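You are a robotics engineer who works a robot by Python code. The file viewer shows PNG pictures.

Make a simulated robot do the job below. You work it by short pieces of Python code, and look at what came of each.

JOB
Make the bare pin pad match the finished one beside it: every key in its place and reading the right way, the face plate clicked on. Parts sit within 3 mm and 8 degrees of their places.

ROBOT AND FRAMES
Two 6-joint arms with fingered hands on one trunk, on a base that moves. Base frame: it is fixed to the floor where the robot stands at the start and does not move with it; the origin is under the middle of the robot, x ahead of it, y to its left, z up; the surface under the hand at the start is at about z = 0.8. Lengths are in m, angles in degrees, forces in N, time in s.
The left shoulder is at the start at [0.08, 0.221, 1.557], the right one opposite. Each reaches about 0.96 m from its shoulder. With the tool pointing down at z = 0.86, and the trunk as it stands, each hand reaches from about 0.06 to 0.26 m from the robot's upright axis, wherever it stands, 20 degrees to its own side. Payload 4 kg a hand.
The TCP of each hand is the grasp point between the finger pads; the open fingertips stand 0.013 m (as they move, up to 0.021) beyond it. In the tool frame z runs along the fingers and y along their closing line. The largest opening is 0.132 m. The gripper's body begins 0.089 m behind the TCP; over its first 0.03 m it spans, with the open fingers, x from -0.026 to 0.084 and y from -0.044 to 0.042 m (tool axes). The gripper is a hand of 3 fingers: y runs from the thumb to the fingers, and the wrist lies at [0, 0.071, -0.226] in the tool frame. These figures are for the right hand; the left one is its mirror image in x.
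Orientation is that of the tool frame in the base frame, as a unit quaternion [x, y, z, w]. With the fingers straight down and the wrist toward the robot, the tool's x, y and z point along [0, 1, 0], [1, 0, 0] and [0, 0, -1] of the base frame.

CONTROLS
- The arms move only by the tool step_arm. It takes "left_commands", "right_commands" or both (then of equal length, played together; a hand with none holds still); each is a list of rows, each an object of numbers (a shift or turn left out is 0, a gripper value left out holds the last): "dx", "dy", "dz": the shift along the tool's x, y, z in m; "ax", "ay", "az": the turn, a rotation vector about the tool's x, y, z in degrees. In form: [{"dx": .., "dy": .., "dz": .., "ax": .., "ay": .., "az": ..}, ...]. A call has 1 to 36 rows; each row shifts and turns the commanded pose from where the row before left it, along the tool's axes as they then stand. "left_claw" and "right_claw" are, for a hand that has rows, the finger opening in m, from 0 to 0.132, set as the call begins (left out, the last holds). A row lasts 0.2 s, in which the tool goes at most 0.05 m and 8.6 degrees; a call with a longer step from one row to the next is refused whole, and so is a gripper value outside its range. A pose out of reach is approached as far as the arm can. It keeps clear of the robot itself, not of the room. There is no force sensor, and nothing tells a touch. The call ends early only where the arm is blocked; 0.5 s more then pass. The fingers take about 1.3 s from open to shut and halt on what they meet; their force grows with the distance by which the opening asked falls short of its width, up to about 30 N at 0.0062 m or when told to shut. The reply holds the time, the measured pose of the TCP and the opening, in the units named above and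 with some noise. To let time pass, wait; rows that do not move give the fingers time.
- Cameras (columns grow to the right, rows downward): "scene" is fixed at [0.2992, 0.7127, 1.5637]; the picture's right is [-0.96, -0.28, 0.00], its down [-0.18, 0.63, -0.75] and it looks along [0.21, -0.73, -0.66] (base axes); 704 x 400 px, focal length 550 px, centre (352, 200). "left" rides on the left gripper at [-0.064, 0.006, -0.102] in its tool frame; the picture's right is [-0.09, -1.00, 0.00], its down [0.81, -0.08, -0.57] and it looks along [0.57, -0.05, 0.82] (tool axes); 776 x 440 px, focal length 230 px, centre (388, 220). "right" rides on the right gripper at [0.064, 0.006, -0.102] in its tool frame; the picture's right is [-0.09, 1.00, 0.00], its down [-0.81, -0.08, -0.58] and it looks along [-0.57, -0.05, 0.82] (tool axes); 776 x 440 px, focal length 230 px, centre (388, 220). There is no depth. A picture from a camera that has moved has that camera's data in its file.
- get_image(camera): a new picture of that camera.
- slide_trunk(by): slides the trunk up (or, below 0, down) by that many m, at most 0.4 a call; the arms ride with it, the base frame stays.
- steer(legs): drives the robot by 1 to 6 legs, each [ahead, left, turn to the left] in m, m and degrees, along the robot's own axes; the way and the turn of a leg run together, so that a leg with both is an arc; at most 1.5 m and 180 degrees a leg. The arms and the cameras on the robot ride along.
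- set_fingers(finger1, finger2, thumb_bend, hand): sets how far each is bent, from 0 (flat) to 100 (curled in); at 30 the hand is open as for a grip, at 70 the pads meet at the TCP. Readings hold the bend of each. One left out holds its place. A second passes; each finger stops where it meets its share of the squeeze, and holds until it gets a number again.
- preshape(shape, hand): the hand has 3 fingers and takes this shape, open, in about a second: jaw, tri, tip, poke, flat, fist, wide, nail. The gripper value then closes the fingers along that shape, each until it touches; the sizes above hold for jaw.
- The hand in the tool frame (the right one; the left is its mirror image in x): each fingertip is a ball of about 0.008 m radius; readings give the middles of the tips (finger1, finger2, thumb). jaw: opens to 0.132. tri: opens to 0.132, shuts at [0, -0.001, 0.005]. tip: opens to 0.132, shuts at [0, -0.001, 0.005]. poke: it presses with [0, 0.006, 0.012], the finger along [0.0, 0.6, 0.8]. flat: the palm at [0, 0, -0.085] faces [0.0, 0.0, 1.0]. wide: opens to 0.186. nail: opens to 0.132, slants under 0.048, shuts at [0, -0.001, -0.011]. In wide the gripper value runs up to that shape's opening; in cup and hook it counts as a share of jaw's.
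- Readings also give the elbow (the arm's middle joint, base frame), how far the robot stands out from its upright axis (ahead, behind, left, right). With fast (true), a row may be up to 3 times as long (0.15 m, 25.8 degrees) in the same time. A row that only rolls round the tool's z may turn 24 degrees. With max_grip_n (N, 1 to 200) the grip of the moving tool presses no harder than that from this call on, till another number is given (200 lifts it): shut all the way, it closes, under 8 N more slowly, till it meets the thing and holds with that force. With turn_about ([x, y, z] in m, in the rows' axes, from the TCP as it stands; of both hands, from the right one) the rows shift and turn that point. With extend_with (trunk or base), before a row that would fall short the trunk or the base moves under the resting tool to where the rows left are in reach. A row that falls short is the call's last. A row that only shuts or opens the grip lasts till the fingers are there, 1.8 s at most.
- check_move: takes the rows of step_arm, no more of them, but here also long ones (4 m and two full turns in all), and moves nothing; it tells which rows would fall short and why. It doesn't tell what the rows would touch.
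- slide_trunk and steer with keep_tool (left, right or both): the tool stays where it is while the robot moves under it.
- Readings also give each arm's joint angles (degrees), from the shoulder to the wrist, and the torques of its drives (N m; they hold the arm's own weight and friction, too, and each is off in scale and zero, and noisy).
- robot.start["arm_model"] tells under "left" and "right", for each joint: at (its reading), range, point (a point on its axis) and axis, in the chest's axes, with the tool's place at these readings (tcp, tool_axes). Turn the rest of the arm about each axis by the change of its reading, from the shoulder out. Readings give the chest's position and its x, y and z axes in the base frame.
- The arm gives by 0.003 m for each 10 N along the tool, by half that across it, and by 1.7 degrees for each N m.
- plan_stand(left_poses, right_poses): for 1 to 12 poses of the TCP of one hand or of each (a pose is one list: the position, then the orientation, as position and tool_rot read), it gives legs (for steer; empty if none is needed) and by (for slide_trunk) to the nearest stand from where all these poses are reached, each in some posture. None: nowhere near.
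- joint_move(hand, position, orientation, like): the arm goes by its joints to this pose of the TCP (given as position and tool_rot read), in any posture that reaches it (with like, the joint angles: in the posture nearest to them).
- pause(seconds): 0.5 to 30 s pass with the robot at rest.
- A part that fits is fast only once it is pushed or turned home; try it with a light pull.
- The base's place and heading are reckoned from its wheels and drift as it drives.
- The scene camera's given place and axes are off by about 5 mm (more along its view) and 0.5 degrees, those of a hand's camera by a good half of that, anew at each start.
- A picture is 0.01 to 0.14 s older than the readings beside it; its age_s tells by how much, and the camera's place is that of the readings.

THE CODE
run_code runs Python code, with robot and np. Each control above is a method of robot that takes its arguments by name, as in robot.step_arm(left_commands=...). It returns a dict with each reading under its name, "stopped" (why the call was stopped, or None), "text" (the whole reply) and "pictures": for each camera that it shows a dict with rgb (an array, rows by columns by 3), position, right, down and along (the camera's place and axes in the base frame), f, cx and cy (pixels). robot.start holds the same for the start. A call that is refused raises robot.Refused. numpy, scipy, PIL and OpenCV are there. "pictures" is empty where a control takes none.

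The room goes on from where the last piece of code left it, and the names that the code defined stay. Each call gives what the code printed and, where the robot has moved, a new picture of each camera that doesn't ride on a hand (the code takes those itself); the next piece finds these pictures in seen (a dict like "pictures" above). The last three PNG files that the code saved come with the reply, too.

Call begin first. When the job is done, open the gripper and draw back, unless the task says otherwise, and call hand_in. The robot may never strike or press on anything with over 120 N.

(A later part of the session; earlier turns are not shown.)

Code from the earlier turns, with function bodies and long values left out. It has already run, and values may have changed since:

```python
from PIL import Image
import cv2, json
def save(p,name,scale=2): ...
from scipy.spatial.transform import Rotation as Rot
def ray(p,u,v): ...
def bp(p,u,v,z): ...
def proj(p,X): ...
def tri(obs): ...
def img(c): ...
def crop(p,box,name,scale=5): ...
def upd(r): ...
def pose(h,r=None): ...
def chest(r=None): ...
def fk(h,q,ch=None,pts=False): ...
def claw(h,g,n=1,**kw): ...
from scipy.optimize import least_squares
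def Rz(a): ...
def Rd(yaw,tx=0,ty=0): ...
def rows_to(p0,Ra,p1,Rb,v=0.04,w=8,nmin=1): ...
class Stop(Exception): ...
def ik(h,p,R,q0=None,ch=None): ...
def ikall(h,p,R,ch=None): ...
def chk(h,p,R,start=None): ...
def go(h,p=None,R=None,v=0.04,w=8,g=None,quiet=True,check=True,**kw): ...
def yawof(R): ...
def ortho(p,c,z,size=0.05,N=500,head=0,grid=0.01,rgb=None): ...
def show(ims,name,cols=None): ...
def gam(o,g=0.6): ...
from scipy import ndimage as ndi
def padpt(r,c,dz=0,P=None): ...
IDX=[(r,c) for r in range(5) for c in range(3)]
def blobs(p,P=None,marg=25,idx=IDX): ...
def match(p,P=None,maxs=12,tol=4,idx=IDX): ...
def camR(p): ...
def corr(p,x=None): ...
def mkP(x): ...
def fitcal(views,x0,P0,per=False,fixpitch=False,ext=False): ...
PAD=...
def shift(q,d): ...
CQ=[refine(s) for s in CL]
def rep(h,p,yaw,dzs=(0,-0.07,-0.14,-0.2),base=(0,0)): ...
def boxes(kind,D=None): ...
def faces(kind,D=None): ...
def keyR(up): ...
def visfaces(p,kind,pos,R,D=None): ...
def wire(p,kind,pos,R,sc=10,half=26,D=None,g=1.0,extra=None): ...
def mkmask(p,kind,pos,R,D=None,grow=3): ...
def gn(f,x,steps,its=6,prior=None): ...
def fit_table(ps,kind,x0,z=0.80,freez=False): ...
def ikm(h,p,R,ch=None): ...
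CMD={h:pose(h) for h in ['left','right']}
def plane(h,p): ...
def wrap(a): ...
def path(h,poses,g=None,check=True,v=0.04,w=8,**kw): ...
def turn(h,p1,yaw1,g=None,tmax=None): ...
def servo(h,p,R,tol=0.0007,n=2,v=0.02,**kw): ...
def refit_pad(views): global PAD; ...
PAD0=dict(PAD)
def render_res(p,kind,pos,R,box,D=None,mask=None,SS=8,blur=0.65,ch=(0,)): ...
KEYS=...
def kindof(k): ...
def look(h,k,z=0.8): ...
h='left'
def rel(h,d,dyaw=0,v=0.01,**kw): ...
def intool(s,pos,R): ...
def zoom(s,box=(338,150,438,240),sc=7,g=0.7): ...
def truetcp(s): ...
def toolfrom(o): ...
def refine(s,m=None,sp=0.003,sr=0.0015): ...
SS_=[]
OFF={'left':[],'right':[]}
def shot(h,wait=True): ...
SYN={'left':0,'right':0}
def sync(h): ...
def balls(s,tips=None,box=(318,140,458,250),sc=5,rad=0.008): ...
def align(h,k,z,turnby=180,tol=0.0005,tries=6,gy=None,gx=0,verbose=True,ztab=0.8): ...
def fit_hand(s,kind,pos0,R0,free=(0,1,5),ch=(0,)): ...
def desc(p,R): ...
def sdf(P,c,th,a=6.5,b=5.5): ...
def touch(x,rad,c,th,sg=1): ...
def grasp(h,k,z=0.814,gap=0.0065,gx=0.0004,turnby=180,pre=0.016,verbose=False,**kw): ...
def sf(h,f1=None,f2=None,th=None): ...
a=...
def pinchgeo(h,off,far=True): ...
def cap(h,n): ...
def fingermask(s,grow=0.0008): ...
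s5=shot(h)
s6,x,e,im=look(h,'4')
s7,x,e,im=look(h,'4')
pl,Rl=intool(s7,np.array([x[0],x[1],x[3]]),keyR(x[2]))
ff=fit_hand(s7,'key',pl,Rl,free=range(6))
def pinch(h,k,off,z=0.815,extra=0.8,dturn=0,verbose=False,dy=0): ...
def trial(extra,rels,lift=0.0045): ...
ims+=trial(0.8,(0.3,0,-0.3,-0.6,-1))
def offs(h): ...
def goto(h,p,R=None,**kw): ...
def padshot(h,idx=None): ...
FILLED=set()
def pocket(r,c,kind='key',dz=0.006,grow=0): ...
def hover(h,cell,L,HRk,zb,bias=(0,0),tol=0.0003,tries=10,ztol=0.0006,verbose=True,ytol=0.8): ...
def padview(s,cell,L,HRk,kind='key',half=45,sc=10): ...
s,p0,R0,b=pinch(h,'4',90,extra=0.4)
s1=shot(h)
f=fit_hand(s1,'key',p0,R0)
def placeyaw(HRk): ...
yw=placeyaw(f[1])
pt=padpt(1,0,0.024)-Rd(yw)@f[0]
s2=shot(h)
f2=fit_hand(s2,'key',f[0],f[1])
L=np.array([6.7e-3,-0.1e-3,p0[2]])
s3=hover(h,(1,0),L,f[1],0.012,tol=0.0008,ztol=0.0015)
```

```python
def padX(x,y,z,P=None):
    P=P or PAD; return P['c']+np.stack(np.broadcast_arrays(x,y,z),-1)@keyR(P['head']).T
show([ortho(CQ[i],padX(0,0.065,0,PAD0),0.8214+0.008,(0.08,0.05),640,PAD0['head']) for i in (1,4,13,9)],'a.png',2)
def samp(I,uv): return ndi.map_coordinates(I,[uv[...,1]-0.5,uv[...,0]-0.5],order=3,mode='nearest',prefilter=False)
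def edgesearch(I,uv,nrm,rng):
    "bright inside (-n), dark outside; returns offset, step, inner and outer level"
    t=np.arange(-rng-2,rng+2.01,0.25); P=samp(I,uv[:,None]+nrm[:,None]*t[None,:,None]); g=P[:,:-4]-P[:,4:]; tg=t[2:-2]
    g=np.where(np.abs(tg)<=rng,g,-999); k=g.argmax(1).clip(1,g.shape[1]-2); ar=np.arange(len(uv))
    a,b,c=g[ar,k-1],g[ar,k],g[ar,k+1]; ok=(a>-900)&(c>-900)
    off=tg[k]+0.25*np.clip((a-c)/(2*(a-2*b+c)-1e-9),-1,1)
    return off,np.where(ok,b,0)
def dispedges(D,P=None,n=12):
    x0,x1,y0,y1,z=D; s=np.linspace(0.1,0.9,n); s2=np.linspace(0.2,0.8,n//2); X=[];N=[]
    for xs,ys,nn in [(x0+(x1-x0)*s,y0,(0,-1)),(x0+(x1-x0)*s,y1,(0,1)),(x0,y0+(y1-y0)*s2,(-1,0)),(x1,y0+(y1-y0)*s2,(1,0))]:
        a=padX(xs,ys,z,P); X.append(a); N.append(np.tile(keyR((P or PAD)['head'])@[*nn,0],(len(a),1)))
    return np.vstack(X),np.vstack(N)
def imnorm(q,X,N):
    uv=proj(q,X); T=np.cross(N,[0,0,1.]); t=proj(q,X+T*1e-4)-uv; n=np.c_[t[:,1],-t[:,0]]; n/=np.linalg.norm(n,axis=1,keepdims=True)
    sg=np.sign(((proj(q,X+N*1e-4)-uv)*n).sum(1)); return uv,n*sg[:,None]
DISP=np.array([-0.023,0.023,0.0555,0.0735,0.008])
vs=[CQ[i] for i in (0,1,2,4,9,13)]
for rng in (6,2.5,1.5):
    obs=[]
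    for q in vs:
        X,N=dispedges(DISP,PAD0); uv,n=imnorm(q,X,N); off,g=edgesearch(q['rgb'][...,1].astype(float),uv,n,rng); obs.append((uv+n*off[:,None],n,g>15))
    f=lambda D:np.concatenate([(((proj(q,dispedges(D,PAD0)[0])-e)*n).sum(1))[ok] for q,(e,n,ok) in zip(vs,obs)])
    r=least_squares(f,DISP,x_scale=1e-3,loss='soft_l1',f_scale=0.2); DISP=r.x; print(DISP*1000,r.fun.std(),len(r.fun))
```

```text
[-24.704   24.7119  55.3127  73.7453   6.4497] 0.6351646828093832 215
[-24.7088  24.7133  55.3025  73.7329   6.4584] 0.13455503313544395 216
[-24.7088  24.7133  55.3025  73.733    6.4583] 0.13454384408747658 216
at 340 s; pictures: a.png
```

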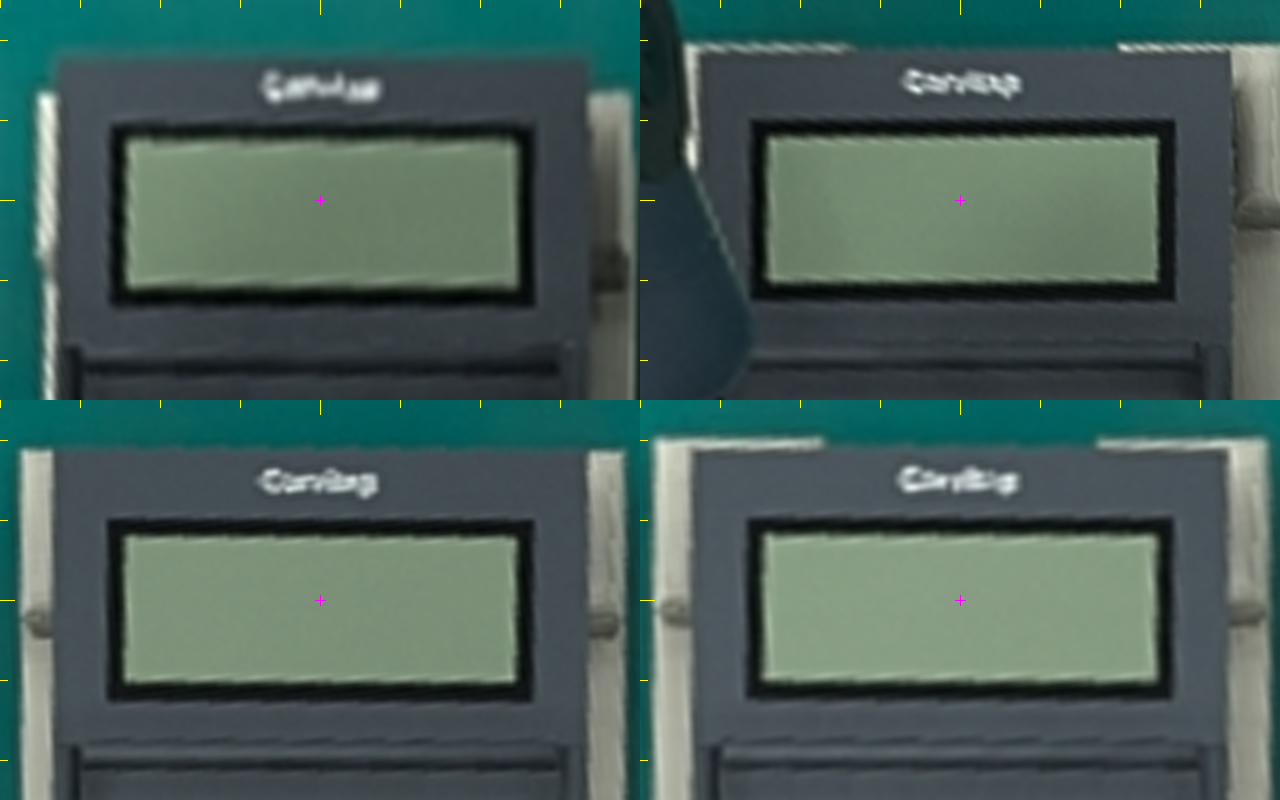

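```python
RD=0.0031
def dotedges(idx,n=16):
    a=np.arange(n)*2*np.pi/n; N=np.c_[np.cos(a),np.sin(a),0*a]
    if not idx: return np.zeros((0,3)),np.zeros((0,3))
    return np.vstack([padpt(*k)+RD*N for k in idx]),np.tile(N,(len(idx),1))
def padloc(s,idx=None,q0=None,sr=0.0012,use_disp=True):
    idx=[k for k in IDX if k not in FILLED] if idx is None else idx
    q=corr(s); im=s['rgb'].astype(float); Rr,Gg,Bb=im[...,0],im[...,1],im[...,2]
    X1,N1=dotedges(idx); X2,N2=dispedges(DISP,n=24 if use_disp else 0); X=np.vstack([X1,X2]); N=np.vstack([N1,N2]); isd=np.arange(len(X))<len(X1)
    def score(uv,n,rng):
        o1,g1=edgesearch(Rr,uv[isd],n[isd],rng) if isd.any() else (np.zeros(0),)*2
        o2,g2=edgesearch(Gg,uv[~isd],n[~isd],rng) if (~isd).any() else (np.zeros(0),)*2
        off=np.r_[o1,o2]; g=np.r_[g1,g2]; e=uv+n*off[:,None]; i_=e-n*1.8; o_=e+n*1.6
        Ri,Gi,Bi=samp(Rr,i_),samp(Gg,i_),samp(Bb,i_); Ro,Go,Bo=samp(Rr,o_),samp(Gg,o_),samp(Bb,o_)
        okd=((Ri-Bi>0.16*Ri)|(Ri>215))&(Ro<0.7*Ri)&(g>6)&(Ri>30)
        oks=(Gi>Bi+0.06*Gi)&(Gi<1.6*Ri)&(Go<0.55*Gi)&(g>10)&(Gi>45)
        inside=(e[:,0]>3)&(e[:,0]<772)&(e[:,1]>3)&(e[:,1]<436)
        return e,np.where(isd,okd,oks)&inside
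    d=np.zeros(6) if q0 is None else q0
    if q0 is None:
        uv,n=imnorm(q,X,N); best=(-1,)
        for du in range(-6,7,2):
            for dv in range(-6,7,2):
                e,ok=score(uv+[du,dv],n,1.75)
                if ok.sum()>best[0]: best=(ok.sum(),e,ok)
        e,ok=best[1:]
    for it in range(4):
        if it or q0 is not None: uv,n=imnorm(shift(q,d),X,N); e,ok=score(uv,n,2 if it<2 else 1.25)
        f=lambda d:np.r_[((proj(shift(q,d),X[ok])-e[ok])*n[ok]).sum(1)/0.25,d[:3]/0.003,d[3:]/sr*2]
        r=least_squares(f,d,x_scale=1e-3,loss='cauchy'); d=r.x
    o=shift(q,d); o['d']=d; res=r.fun[:-6]*0.25; o['n']=int((np.abs(res)<0.5).sum()); o['rms']=np.sqrt(np.median(res**2))*1.48 if len(res) else 9; o['pts']=e[ok]; o['nd']=int((ok&isd).sum())
    o['sig']=np.sqrt(np.diag(np.linalg.inv(r.jac.T@r.jac)))[:3]
    return o
for s_ in SS_[:3]+[s2,s3]:
    o=padloc(s_); o2=refine(s_); print((o['d'][:3]*1000).round(2),(o2['d'][:3]*1000).round(2),o['n'],o['nd'],round(o['rms'],2),o['sig']*1000, (padloc(s_,idx=[])['d'][:3]*1000).round(2))
def padshot(h,**kw):
    s=shot(h); o=padloc(s,**kw); s['o']=o; s['t'],s['Rt']=toolfrom(o); return s
im=zoom(s3,(300,30,500,280),4)
for u in o['pts']: cv2.circle(im,tuple(((u-[300,30])*4).astype(int)),2,(255,0,0),-1)
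show([im],'a.png')
```

```text
[-0.42  1.01 -0.22] [-0.34  1.   -0.41] 312 240 0.14 [0.096  0.0904 0.0902] [-0.46  0.85 -0.28]
[-0.44  0.91 -0.22] [-0.39  0.83 -0.36] 312 240 0.16 [0.0972 0.0965 0.0919] [-0.19  0.79 -0.65]
[-0.45  0.92 -0.25] [-0.42  0.88 -0.36] 312 240 0.15 [0.1109 0.1006 0.0995] [-0.17  0.82 -0.72]
[ 1.63 -0.03  0.02] [1.57 0.08 0.01] 213 151 0.15 [0.0783 0.0895 0.086 ] [ 1.64 -0.04  0.1 ]
[ 1.31 -0.08  0.08] [ 1.13  0.09 -0.05] 191 131 0.17 [0.0751 0.083  0.0825] [ 1.3  -0.08  0.14]
at 340 s; pictures: a.png
```

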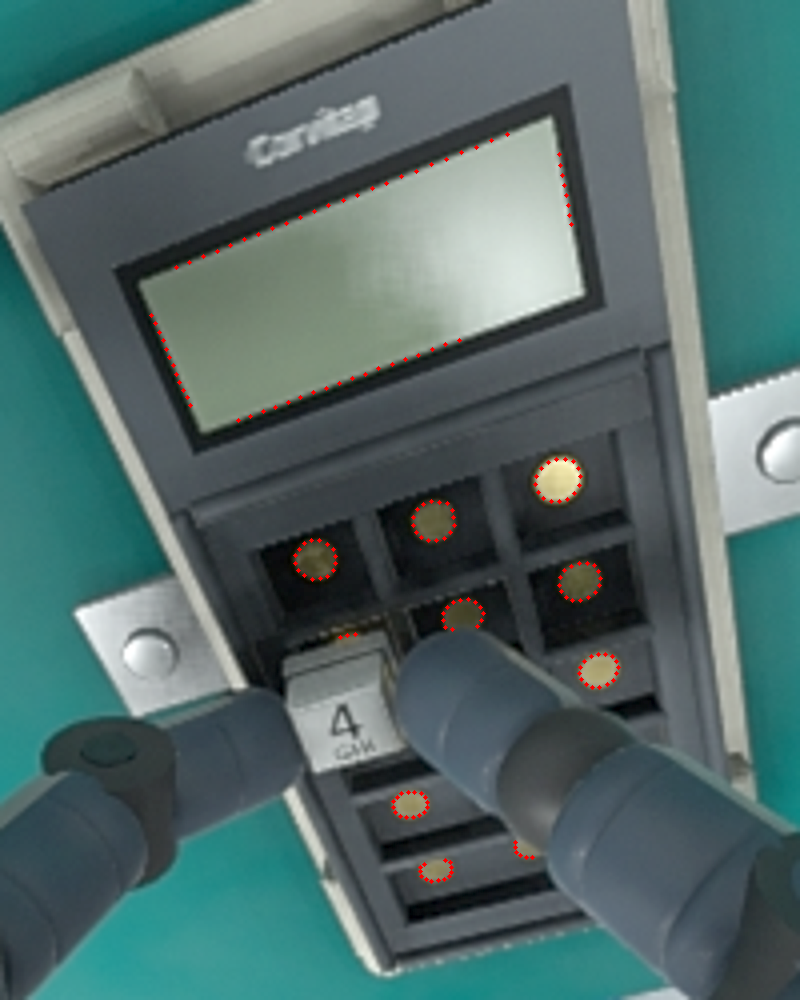

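```python
def hover(h,cell,L,HRk,zb,bias=(0,0),tol=0.0003,tries=12,ztol=0.0006,verbose=True,ytol=0.8,**kw):
    K=keyR(PAD['head']); tgt=padpt(*cell,zb)+K@[bias[0],bias[1],0]
    for i in range(tries):
        s=padshot(h,**kw); o=s['o']
        if o['n']<25 or o['rms']>0.35 or np.abs(o['d'][:3]).max()>0.004: save(s,'a.png'); raise Stop('pad %d %.2f %s'%(o['n'],o['rms'],o['d']))
        dy=wrap(PAD['head']-yawof(s['Rt']@HRk)); dy=dy if abs(dy)>ytol else 0
        d=tgt-(s['t']+Rz(dy)@s['Rt']@L); dk=K.T@d
        if verbose: print('  hover right/up/z',(dk*1000).round(2),'yaw',round(dy,1),o['n'],round(o['rms'],2))
        s['ok']=np.abs(dk[:2]).max()<tol and abs(d[2])<ztol and dy==0
        if s['ok'] or i==tries-1: break
        big=np.abs(d).max()>0.0012 or dy!=0
        if d[2]<-0.002 and np.linalg.norm(d[:2])>0.0015: rel(h,[d[0],d[1],0],dy); rel(h,[0,0,d[2]],v=0.004)
        else: rel(h,d if big else d*0.7,dy,v=0.004)
    s['err']=dk; return s
L=np.array([6.1e-3,0.0,p0[2]])
s3=hover(h,(1,0),L,f[1],0.0073,bias=(0.0002,0))
a=padview(s3,(1,0),L,f[1],sc=8)
if s3['ok']:
    sf(h,None,b-1.5,b-1.5); s4=padshot(h)
    show([a,wire(s4['o'],'key',padpt(1,0),keyR(PAD['head']),half=45,sc=8,g=0.6)],'a.png')
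else: show([a],'a.png')
```

```text
Traceback (most recent call last):
  File "code50", line 17, in <module>
    s3=hover(h,(1,0),L,f[1],0.0073,bias=(0.0002,0))
                       ~^^^
TypeError: 'function' object is not subscriptable
at 340 s; pictures: none, as the robot has not moved
```

```python
HELD=dict(k='4',p=p0,R=R0,b=pinchgeo(h,90)['bend']+0.3); print(b,HELD['b'],desc(p0,R0))
s3=hover(h,(1,0),L,HELD['R'],0.0073,bias=(0.0002,0))
a=padview(s3,(1,0),L,HELD['R'],sc=8)
if s3['ok']:
    sf(h,None,HELD['b']-1.5,HELD['b']-1.5); s4=padshot(h)
    show([a,wire(s4['o'],'key',padpt(1,0),keyR(PAD['head']),half=45,sc=8,g=0.6)],'a.png')
else: show([a],'a.png')
```

```text
67.48079900141482 67.48079900141482 pos [ 5.86  0.29 15.15] up -66.1 lean x 0.3 y 0.1
  hover right/up/z [-0.08 -1.01 -4.8 ] yaw 0 191 0.16
  hover right/up/z [-0.38 -0.27 -1.68] yaw 0 186 0.17
  hover right/up/z [ 0.24 -0.57 -1.05] yaw 0 173 0.19
  hover right/up/z [ 0.24 -0.57 -1.03] yaw 0 185 0.18
  hover right/up/z [ 0.35 -0.62 -0.95] yaw 0 186 0.17
  hover right/up/z [ 0.45 -0.64 -0.77] yaw 0 184 0.19
left at [0.5748 0.1812 0.8434] err mm [3.1 1.1 3. ] deg [ 0.25 -0.33 -0.38] q [12.9, 13.0, 0.0, 57.1, 24.1, -101.9, 36.7] gap 0.1042
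  hover right/up/z [ 0.8  -0.72 -0.52] yaw 0 174 0.17
left at [0.5743 0.1802 0.8433] err mm [3.2 0.6 3.2] deg [ 0.29 -0.22 -0.38] q [12.8, 12.9, 0.0, 57.1, 24.0, -101.7, 36.7] gap 0.1041
  hover right/up/z [ 0.43 -0.29  0.63] yaw 0 179 0.19
  hover right/up/z [-2.07  0.9   2.22] yaw 0 182 0.2
  hover right/up/z [-1.08  1.11  1.7 ] yaw 0 183 0.2
  hover right/up/z [ 0.54 -0.31  0.49] yaw 0 178 0.2
  hover right/up/z [ 0.33 -0.3   0.09] yaw 0 185 0.17
at 354 s; pictures: scene, a.png
```

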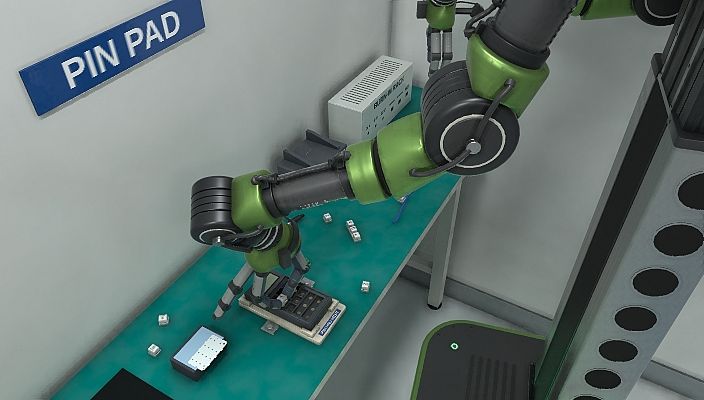

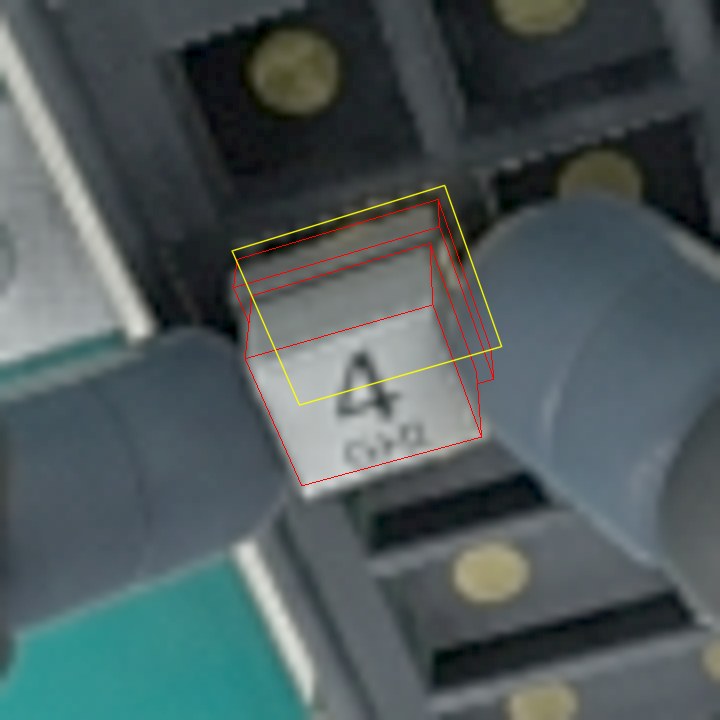

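```python
print((s3['t']-CMD[h][0])*1000)
rel(h,[0,0,0.004],v=0.004)
s3=hover(h,(1,0),L,HELD['R'],0.0095,bias=(0.0002,0),tries=8)
a=padview(s3,(1,0),L,HELD['R'],sc=8); print((s3['t']-CMD[h][0])*1000)
show([a,zoom(s3,(345,165,435,255),8)],'a.png')
```

```text
[ 3.2214 -0.9889 -1.1379]
  hover right/up/z [ 0.08 -0.2  -1.79] yaw 0 193 0.19
  hover right/up/z [-0.19 -0.11 -0.25] yaw 0 191 0.18
[ 3.131  -1.4531 -0.8201]
at 356 s; pictures: scene, a.png
```

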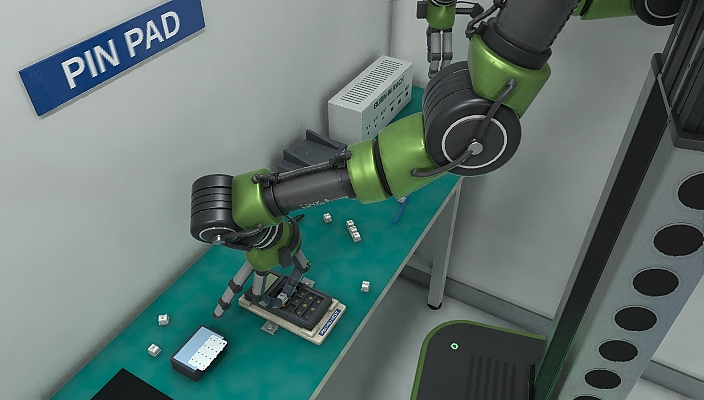

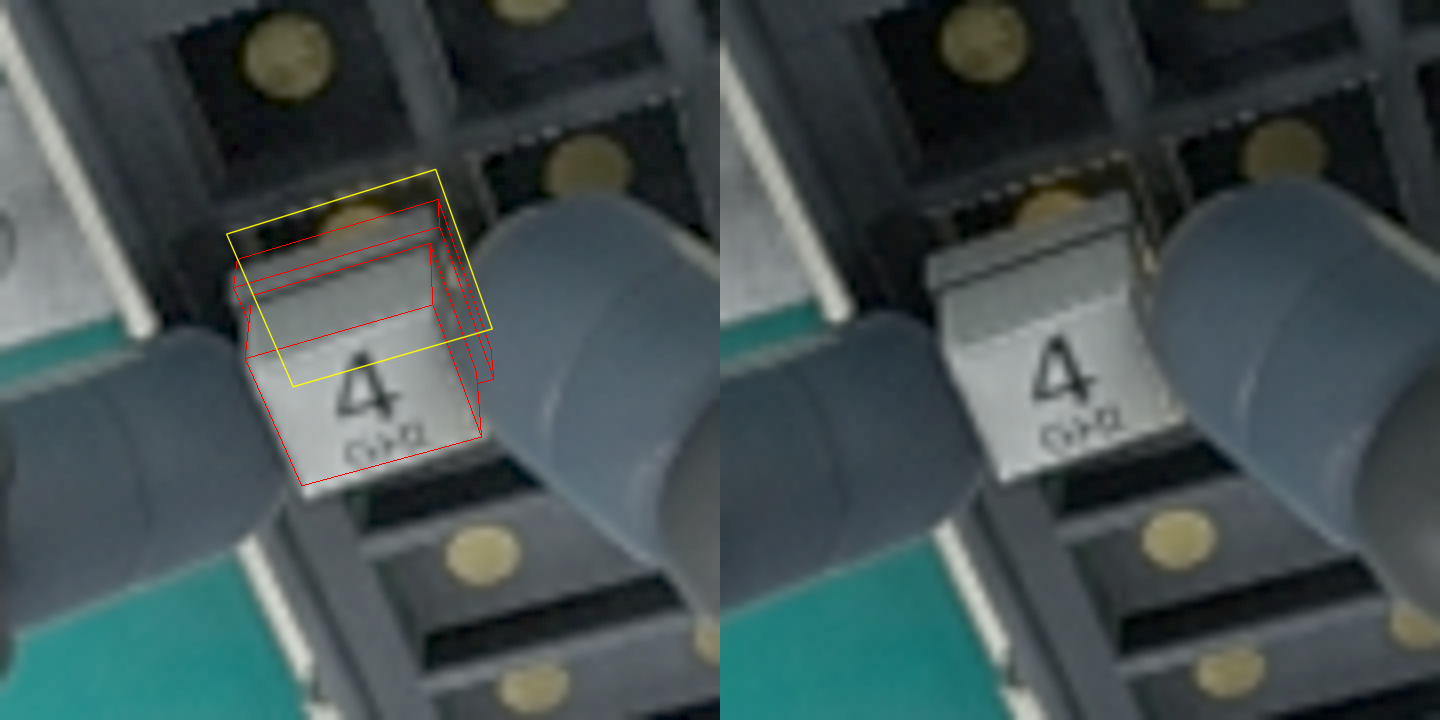

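```python
print(s2['tips'][1:]*1000,s3['tips'][1:]*1000)
sf(h,None,HELD['b']-1.5,HELD['b']-1.5); s4=padshot(h)
show([zoom(s2,(345,165,435,255),6),zoom(s3,(345,165,435,255),6),zoom(s4,(345,165,435,255),6),wire(s4['o'],'key',padpt(1,0),keyR(PAD['head']),half=45,sc=6,g=0.6)],'a.png',2)
```

```text
[[ 12.2  13.    6.3]
 [  0.  -14.1   4.7]] [[ 11.6  12.2   3. ]
 [ -0.8 -14.2   4.3]]
at 358 s; pictures: scene, a.png
```

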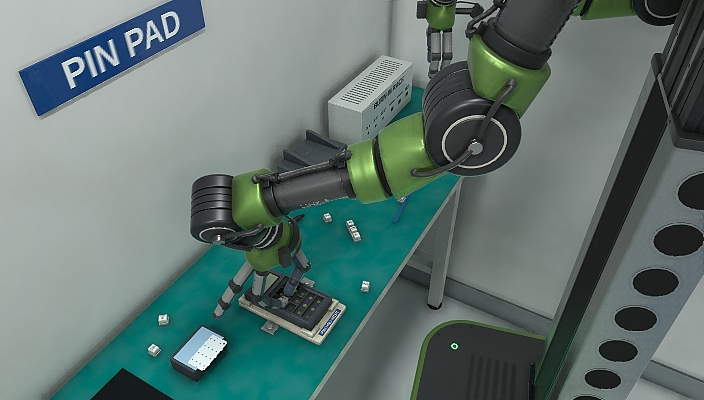

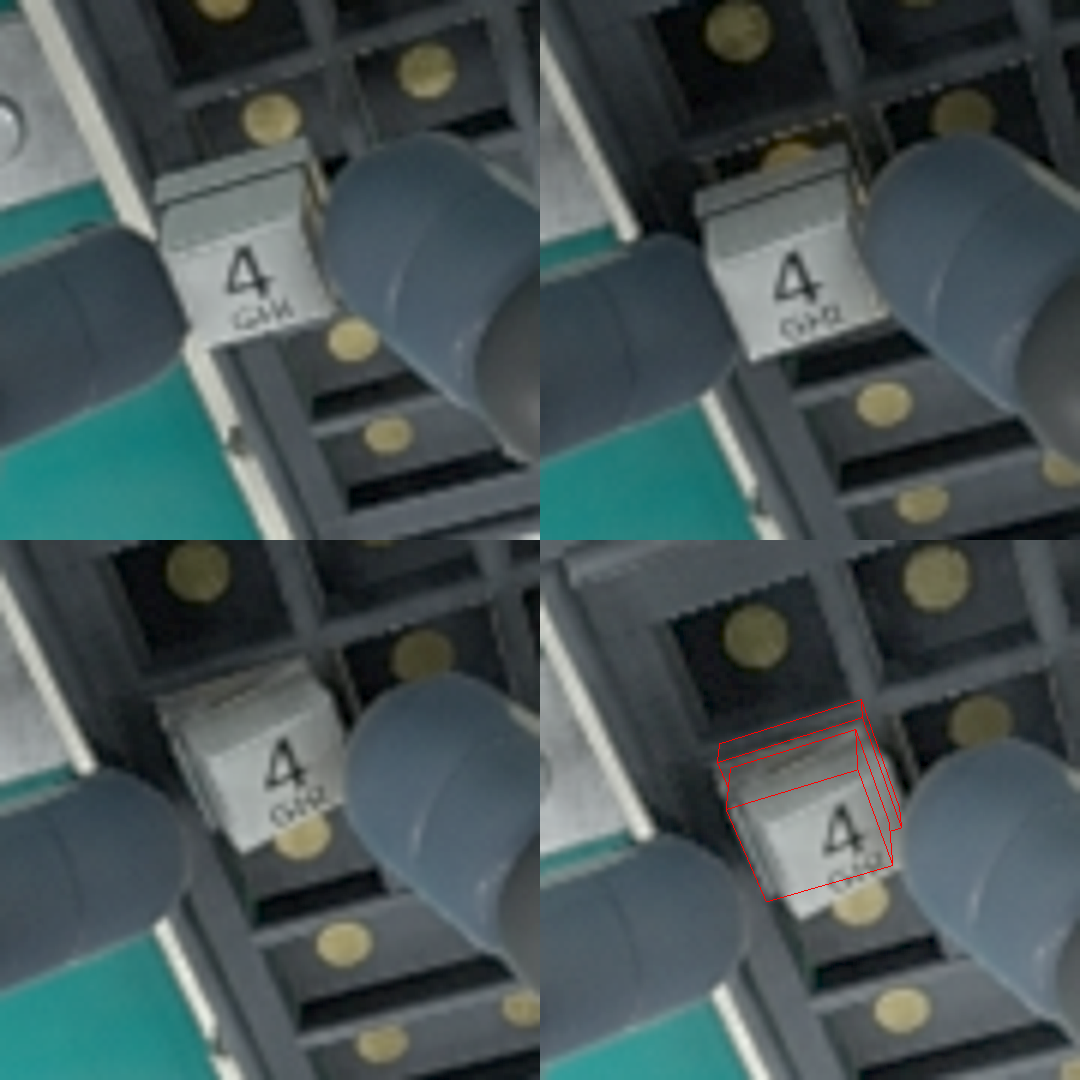

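```python
rel(h,[0,0,0.02],v=0.005); s5=padshot(h)
rel(h,[-0.035,0.01,0.0],v=0.015); s6=padshot(h)
K=keyR(PAD['head'])
show([wire(s_['o'],'key',padpt(1,0),K,half=30,sc=12,g=0.6) for s_ in (s5,s6)]+[zoom(s_,tuple(np.r_[proj(s_['o'],padpt(1,0,0.008)).astype(int)-30,proj(s_['o'],padpt(1,0,0.008)).astype(int)+30]),12,0.6) for s_ in (s5,s6)],'a.png',2)
```

```text
at 362 s; pictures: scene, a.png
```

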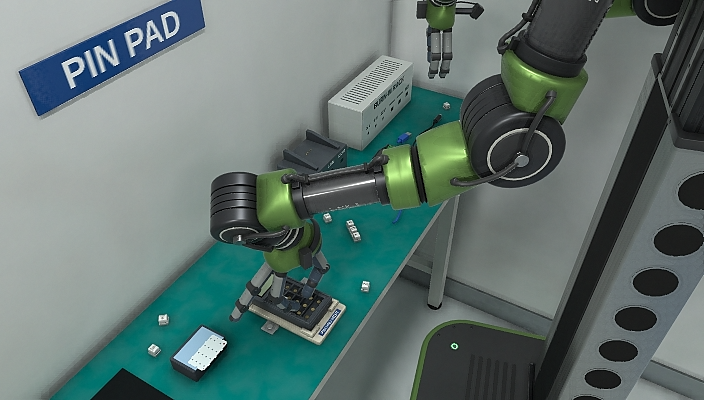

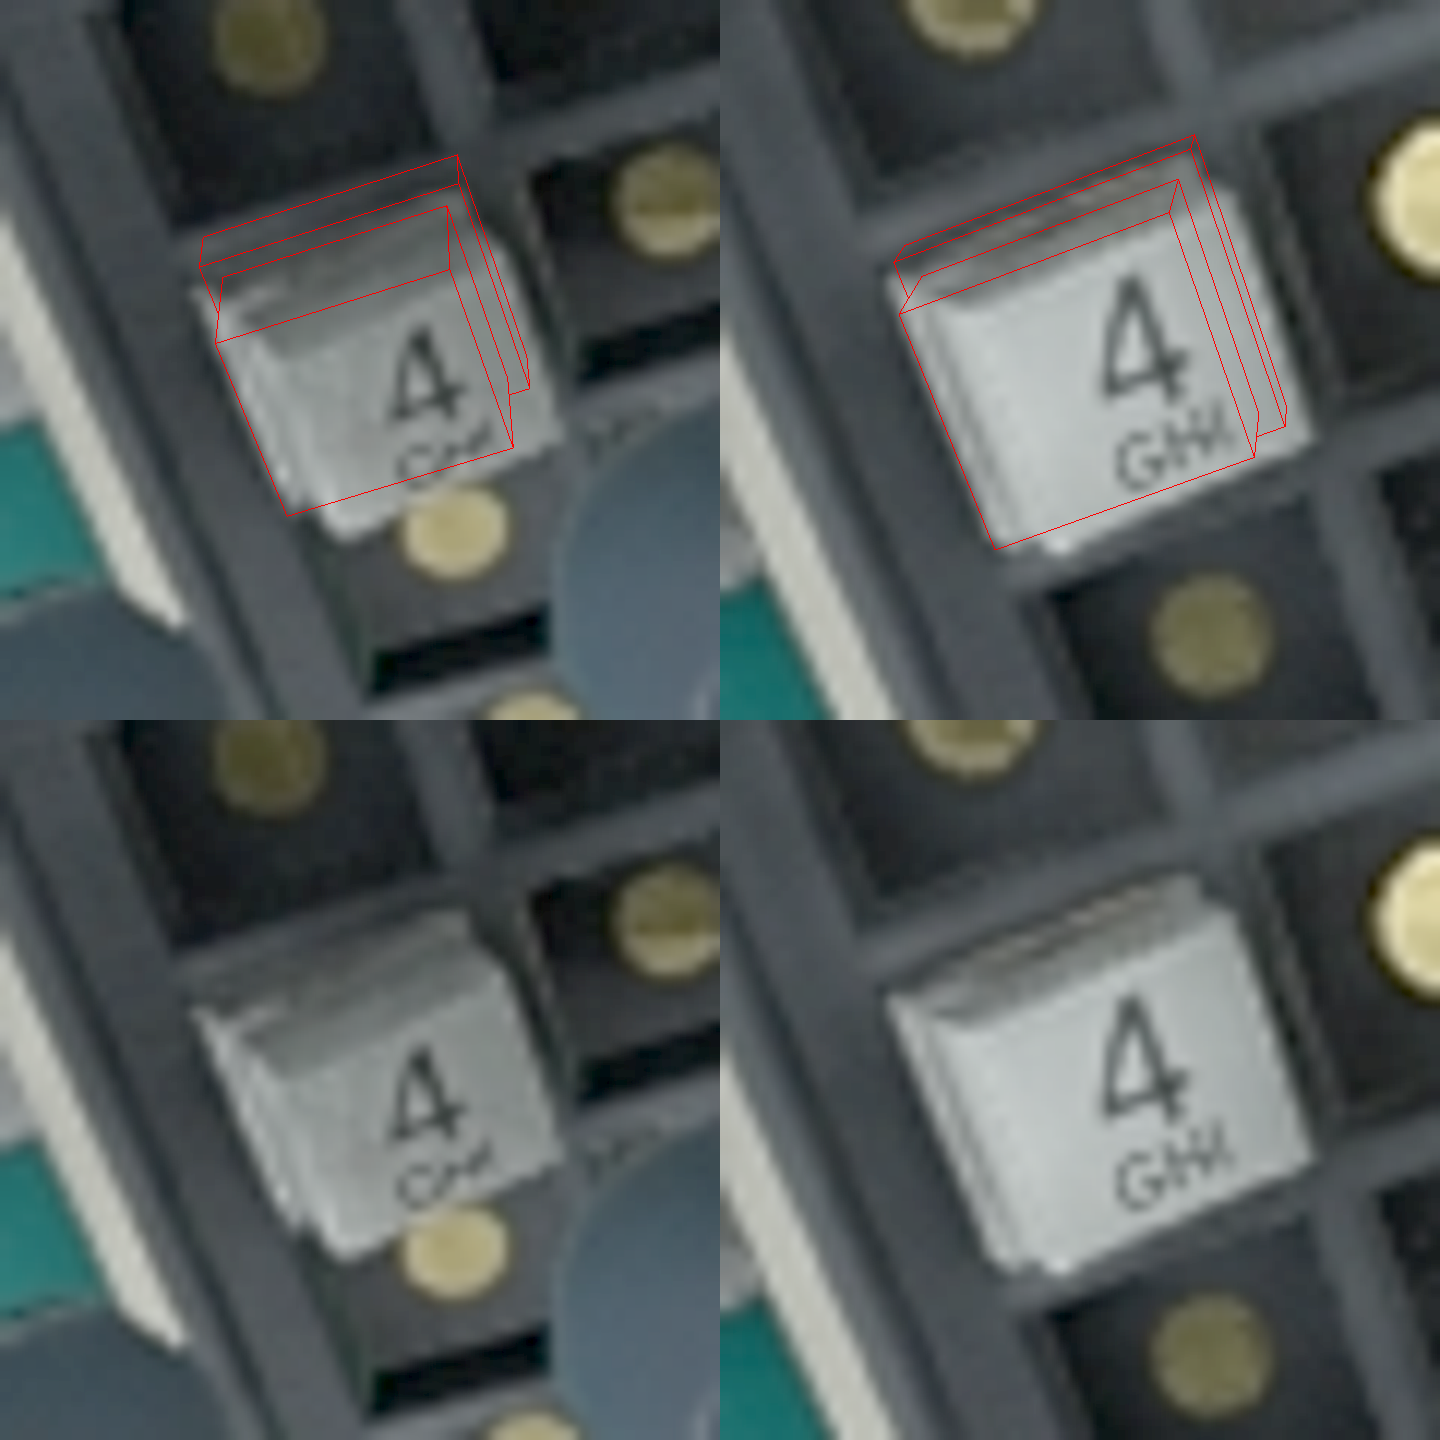

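```python
def fit_pad(qs,kind,cell,y0=None,free=range(6),ch=(0,),grows=((4,1.2),(2,0.8),(2,0.65)),others=()):
    "y: right, up, z in m and turns about right, up, z in degrees, from the seated pose"
    K=keyR(PAD['head']); free=list(free); z=np.zeros(6) if y0 is None else np.array(y0,float); piv=np.array([0,0,0.010])
    def world(y):
        zz=z.copy(); zz[free]=y; R=Rot.from_rotvec(np.radians(zz[3:])).as_matrix(); return padpt(*cell)+K@(zz[:3]+piv-R@piv),K@R
    y=z[free]; st=np.array([2e-4]*3+[1]*3)[free]
    for grow,blur in grows:
        M=[]
        for q in qs:
            q['ch']=ch; b_,m=mkmask(q,kind,*world(y),grow=grow); M.append((b_,m))
        y,e=gn(lambda y:np.concatenate([render_res(q,kind,*world(y),b_,mask=m,blur=blur) for q,(b_,m) in zip(qs,M)]),y,st,8)
    z[free]=y; return z,e,world(y)
z_,e,(pw,Rw)=fit_pad([s5['o'],s6['o']],'key',(1,0),[0.002,0,0.002,0,15,0]); print(z_[:3]*1000,z_[3:],e)
for cx,cy in ((-1,-1),(-1,1),(1,-1),(1,1)): print(cx,cy,(K.T@(pw+Rw@[cx*0.0075,cy*0.0065,0]-padpt(1,0))*1000).round(1))
show([wire(s_['o'],'key',pw,Rw,half=30,sc=12,g=0.6,extra=[pocket(1,0)]) for s_ in (s5,s6)],'a.png')
```

```text
[ 2.5709 -0.0509  3.0897] [-1.1763 16.5173  0.5085] 7.919454502585171
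-1 -1 [-7.4 -6.8  5.8]
-1 1 [-7.5  6.2  5.5]
1 -1 [ 7.  -6.7  1.5]
1 1 [6.8 6.3 1.2]
at 362 s; pictures: a.png
```

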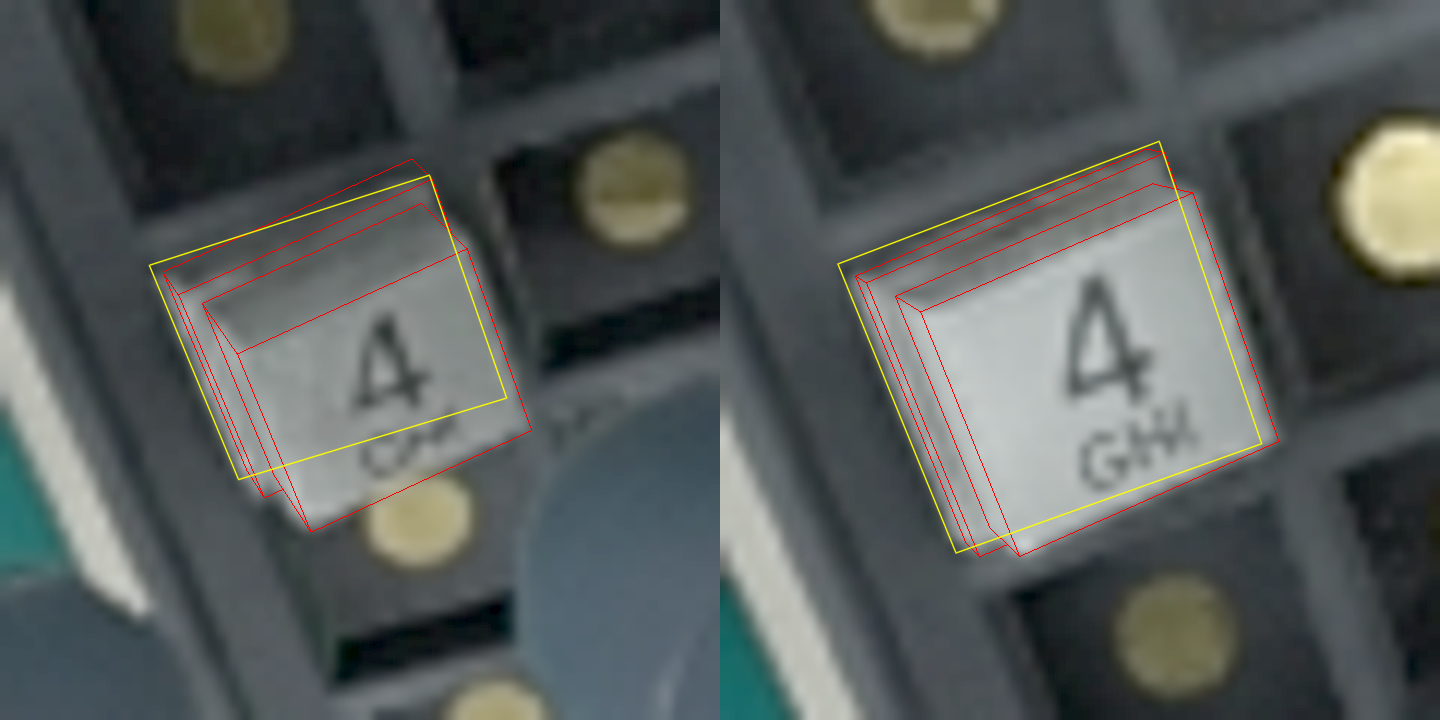

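```python
def tipv(h): return np.array([0.012 if h=='left' else -0.012,0.0135,0.0049])
def tip_to(h,cell,xyz,tol=0.0007,tries=3,v=0.004,**kw):
    "puts the middle of finger 2's tip at xyz (right, up, height) from the pocket's floor"
    tgt=padpt(*cell)+keyR(PAD['head'])@np.array(xyz,float)
    for i in range(tries):
        s=padshot(h,**kw); assert s['o']['n']>25 and np.abs(s['o']['d'][:3]).max()<0.004,(s['o']['n'],s['o']['d'])
        d=tgt-(s['t']+s['Rt']@tipv(h))
        if np.abs(d).max()<tol: break
        if d[2]<-0.003: rel(h,[d[0],d[1],0],v=0.015); rel(h,[0,0,d[2]],v=max(v,-d[2]/5))
        else: rel(h,d,v=0.01)
    return s
def tipwhere(s,cell): return keyR(PAD['head']).T@(s['t']+s['Rt']@tipv(s['h'])-padpt(*cell))
sf(h,0,67,20); sf(h,0,67,20)
s=tip_to(h,(1,0),[0.0,0,0.027]); print(tipwhere(s,(1,0))*1000)
ims=[]
for i in range(3):
    rel(h,[0,0,-0.0027],v=0.001); s=padshot(h); print(tipwhere(s,(1,0))*1000,(s['t']-CMD[h][0])*1000,s['tips'][1]*1000); ims.append(zoom(s,(330,165,420,255),6))
rel(h,[0,0,0.02],v=0.006); rel(h,[-0.025,0.01,0],v=0.015); s6=padshot(h)
z_,e,(pw,Rw)=fit_pad([s6['o']],'key',(1,0)); print(z_[:3]*1000,z_[3:],e)
show(ims+[wire(s6['o'],'key',padpt(1,0),K,half=30,sc=9,g=0.6)],'a.png',2)
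```

```text
[ 0.284   0.0738 27.5597]
[ 0.1585  0.9007 25.2411] [ 1.5524 -1.12   -0.7528] [11.9 12.2  4.1]
[ 0.5719  1.301  22.3341] [ 1.8361 -1.6232 -0.9731] [11.8  9.2  3. ]
[ 0.9168  1.7812 20.0682] [ 2.2181 -2.0729 -0.528 ] [11.9  8.3  1.5]
[ 5.722   4.5226 16.4979] [16.0641  5.6062  0.5326] 8.923641285822121
at 376 s; pictures: scene, a.png
```

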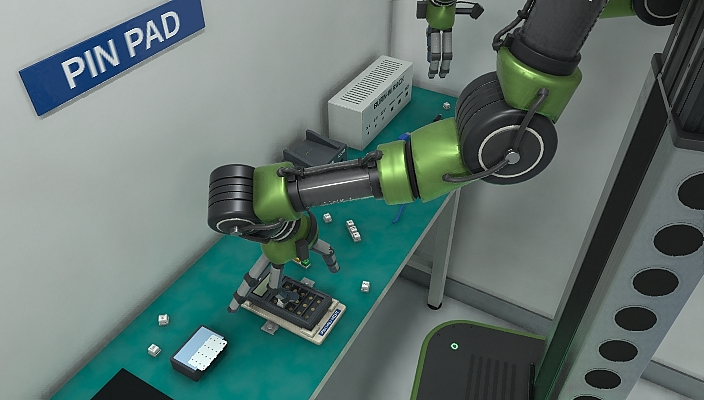

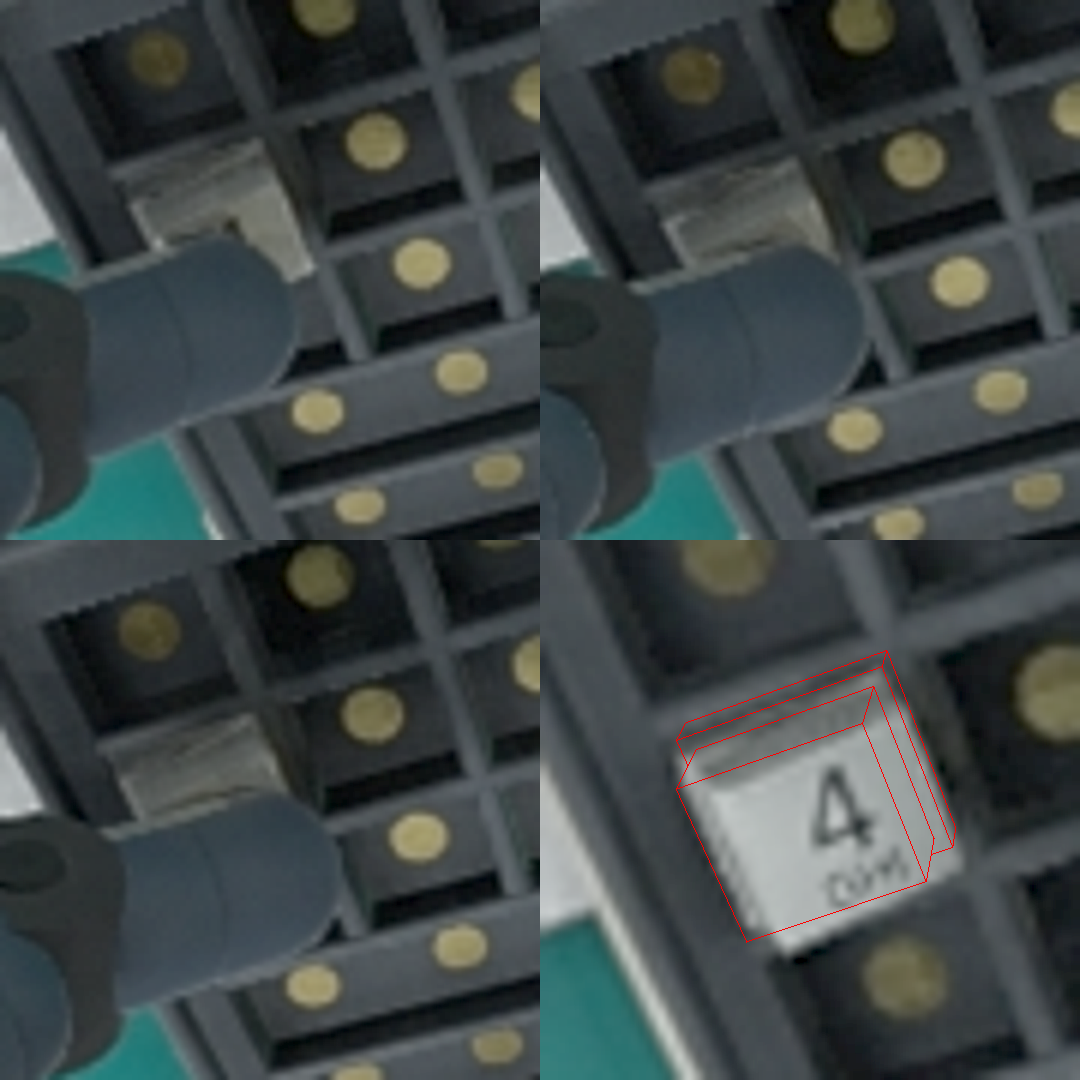

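```python
def enh(o):
    g=o.astype(float).mean(2); return np.repeat(np.clip((g-15)*2.6,0,255).astype(np.uint8)[...,None],3,2)
def ticks(o,size,step=0.001):
    N=o.shape[1]; res=size/N
    for k in range(-60,61):
        x=int(round(N/2+k*step/res)); y=int(round(o.shape[0]/2+k*step/res)); Lk=16 if k%5==0 else 6; c=(255,0,0) if k==0 else (255,255,0)
        cv2.line(o,(x,0),(x,Lk),c,1);cv2.line(o,(0,y),(Lk,y),c,1)
    return o
ims=[]
for q,P in [(CQ[8],PAD0),(CQ[13],PAD0),(s6['o'],PAD),(CQ[1],PAD0)]:
    ims.append(ticks(enh(ortho(q,padX(0.009,0.026,0,P),P['c'][2]+0.006,0.044,748,P['head'],grid=0)),0.044))
show(ims,'a.png',2)
```

```text
at 376 s; pictures: a.png
```

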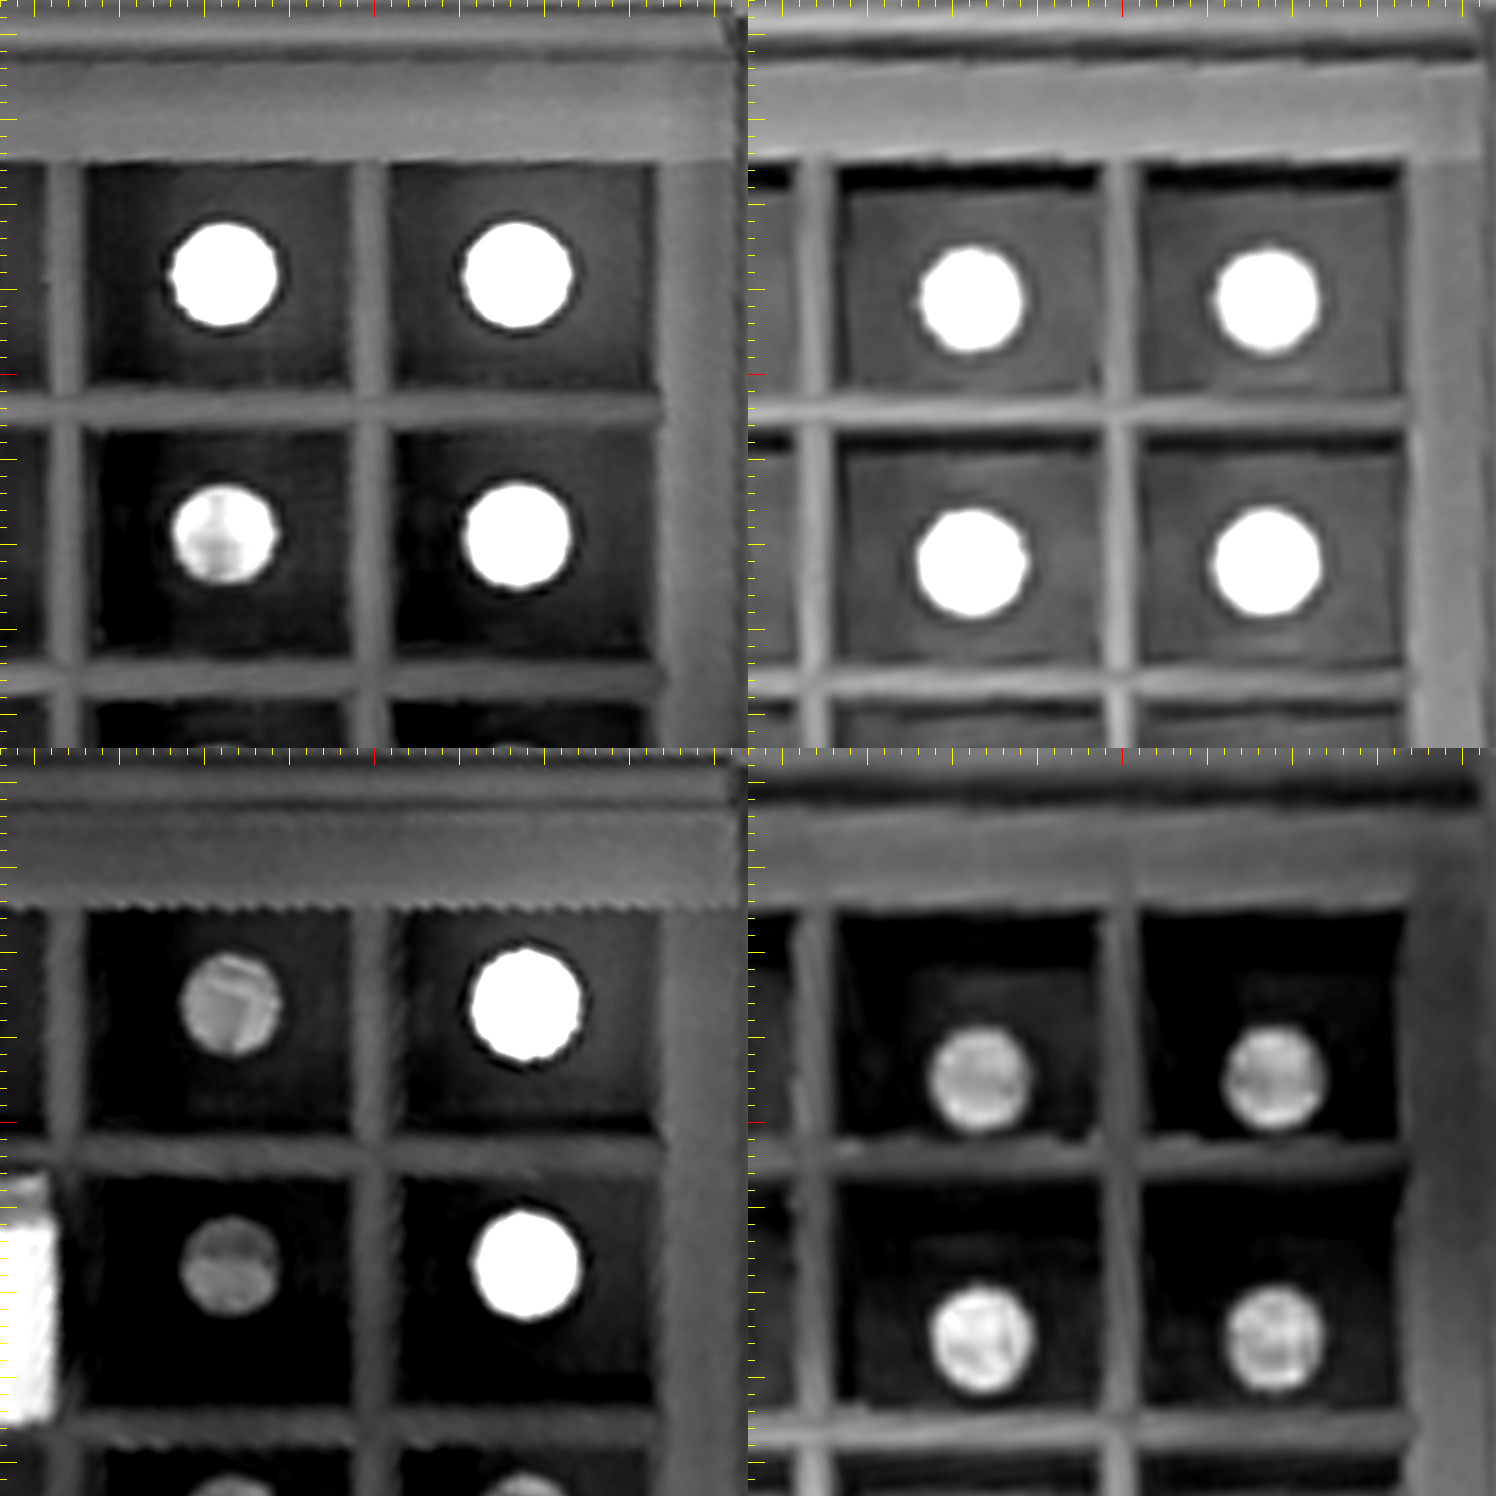

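```python
rel(h,[0,0,0.02],v=0.01)
cap(h,200); r=upd(robot.preshape(shape='poke',hand=h)); r=upd(robot.pause(seconds=1.5)); s=padshot(h); print(s['tips']*1000,r['left_bend'],s['o']['n'])
save(s,'a.png'); show([balls(s)],'b.png')
```

```text
[[-11.9  14.  -21.8]
 [ 12.   13.1 -22.6]
 [ -0.3  26.9 -13.8]] [75.0, 75.0, 76.0] 288
at 381 s; pictures: scene, a.png, b.png
```

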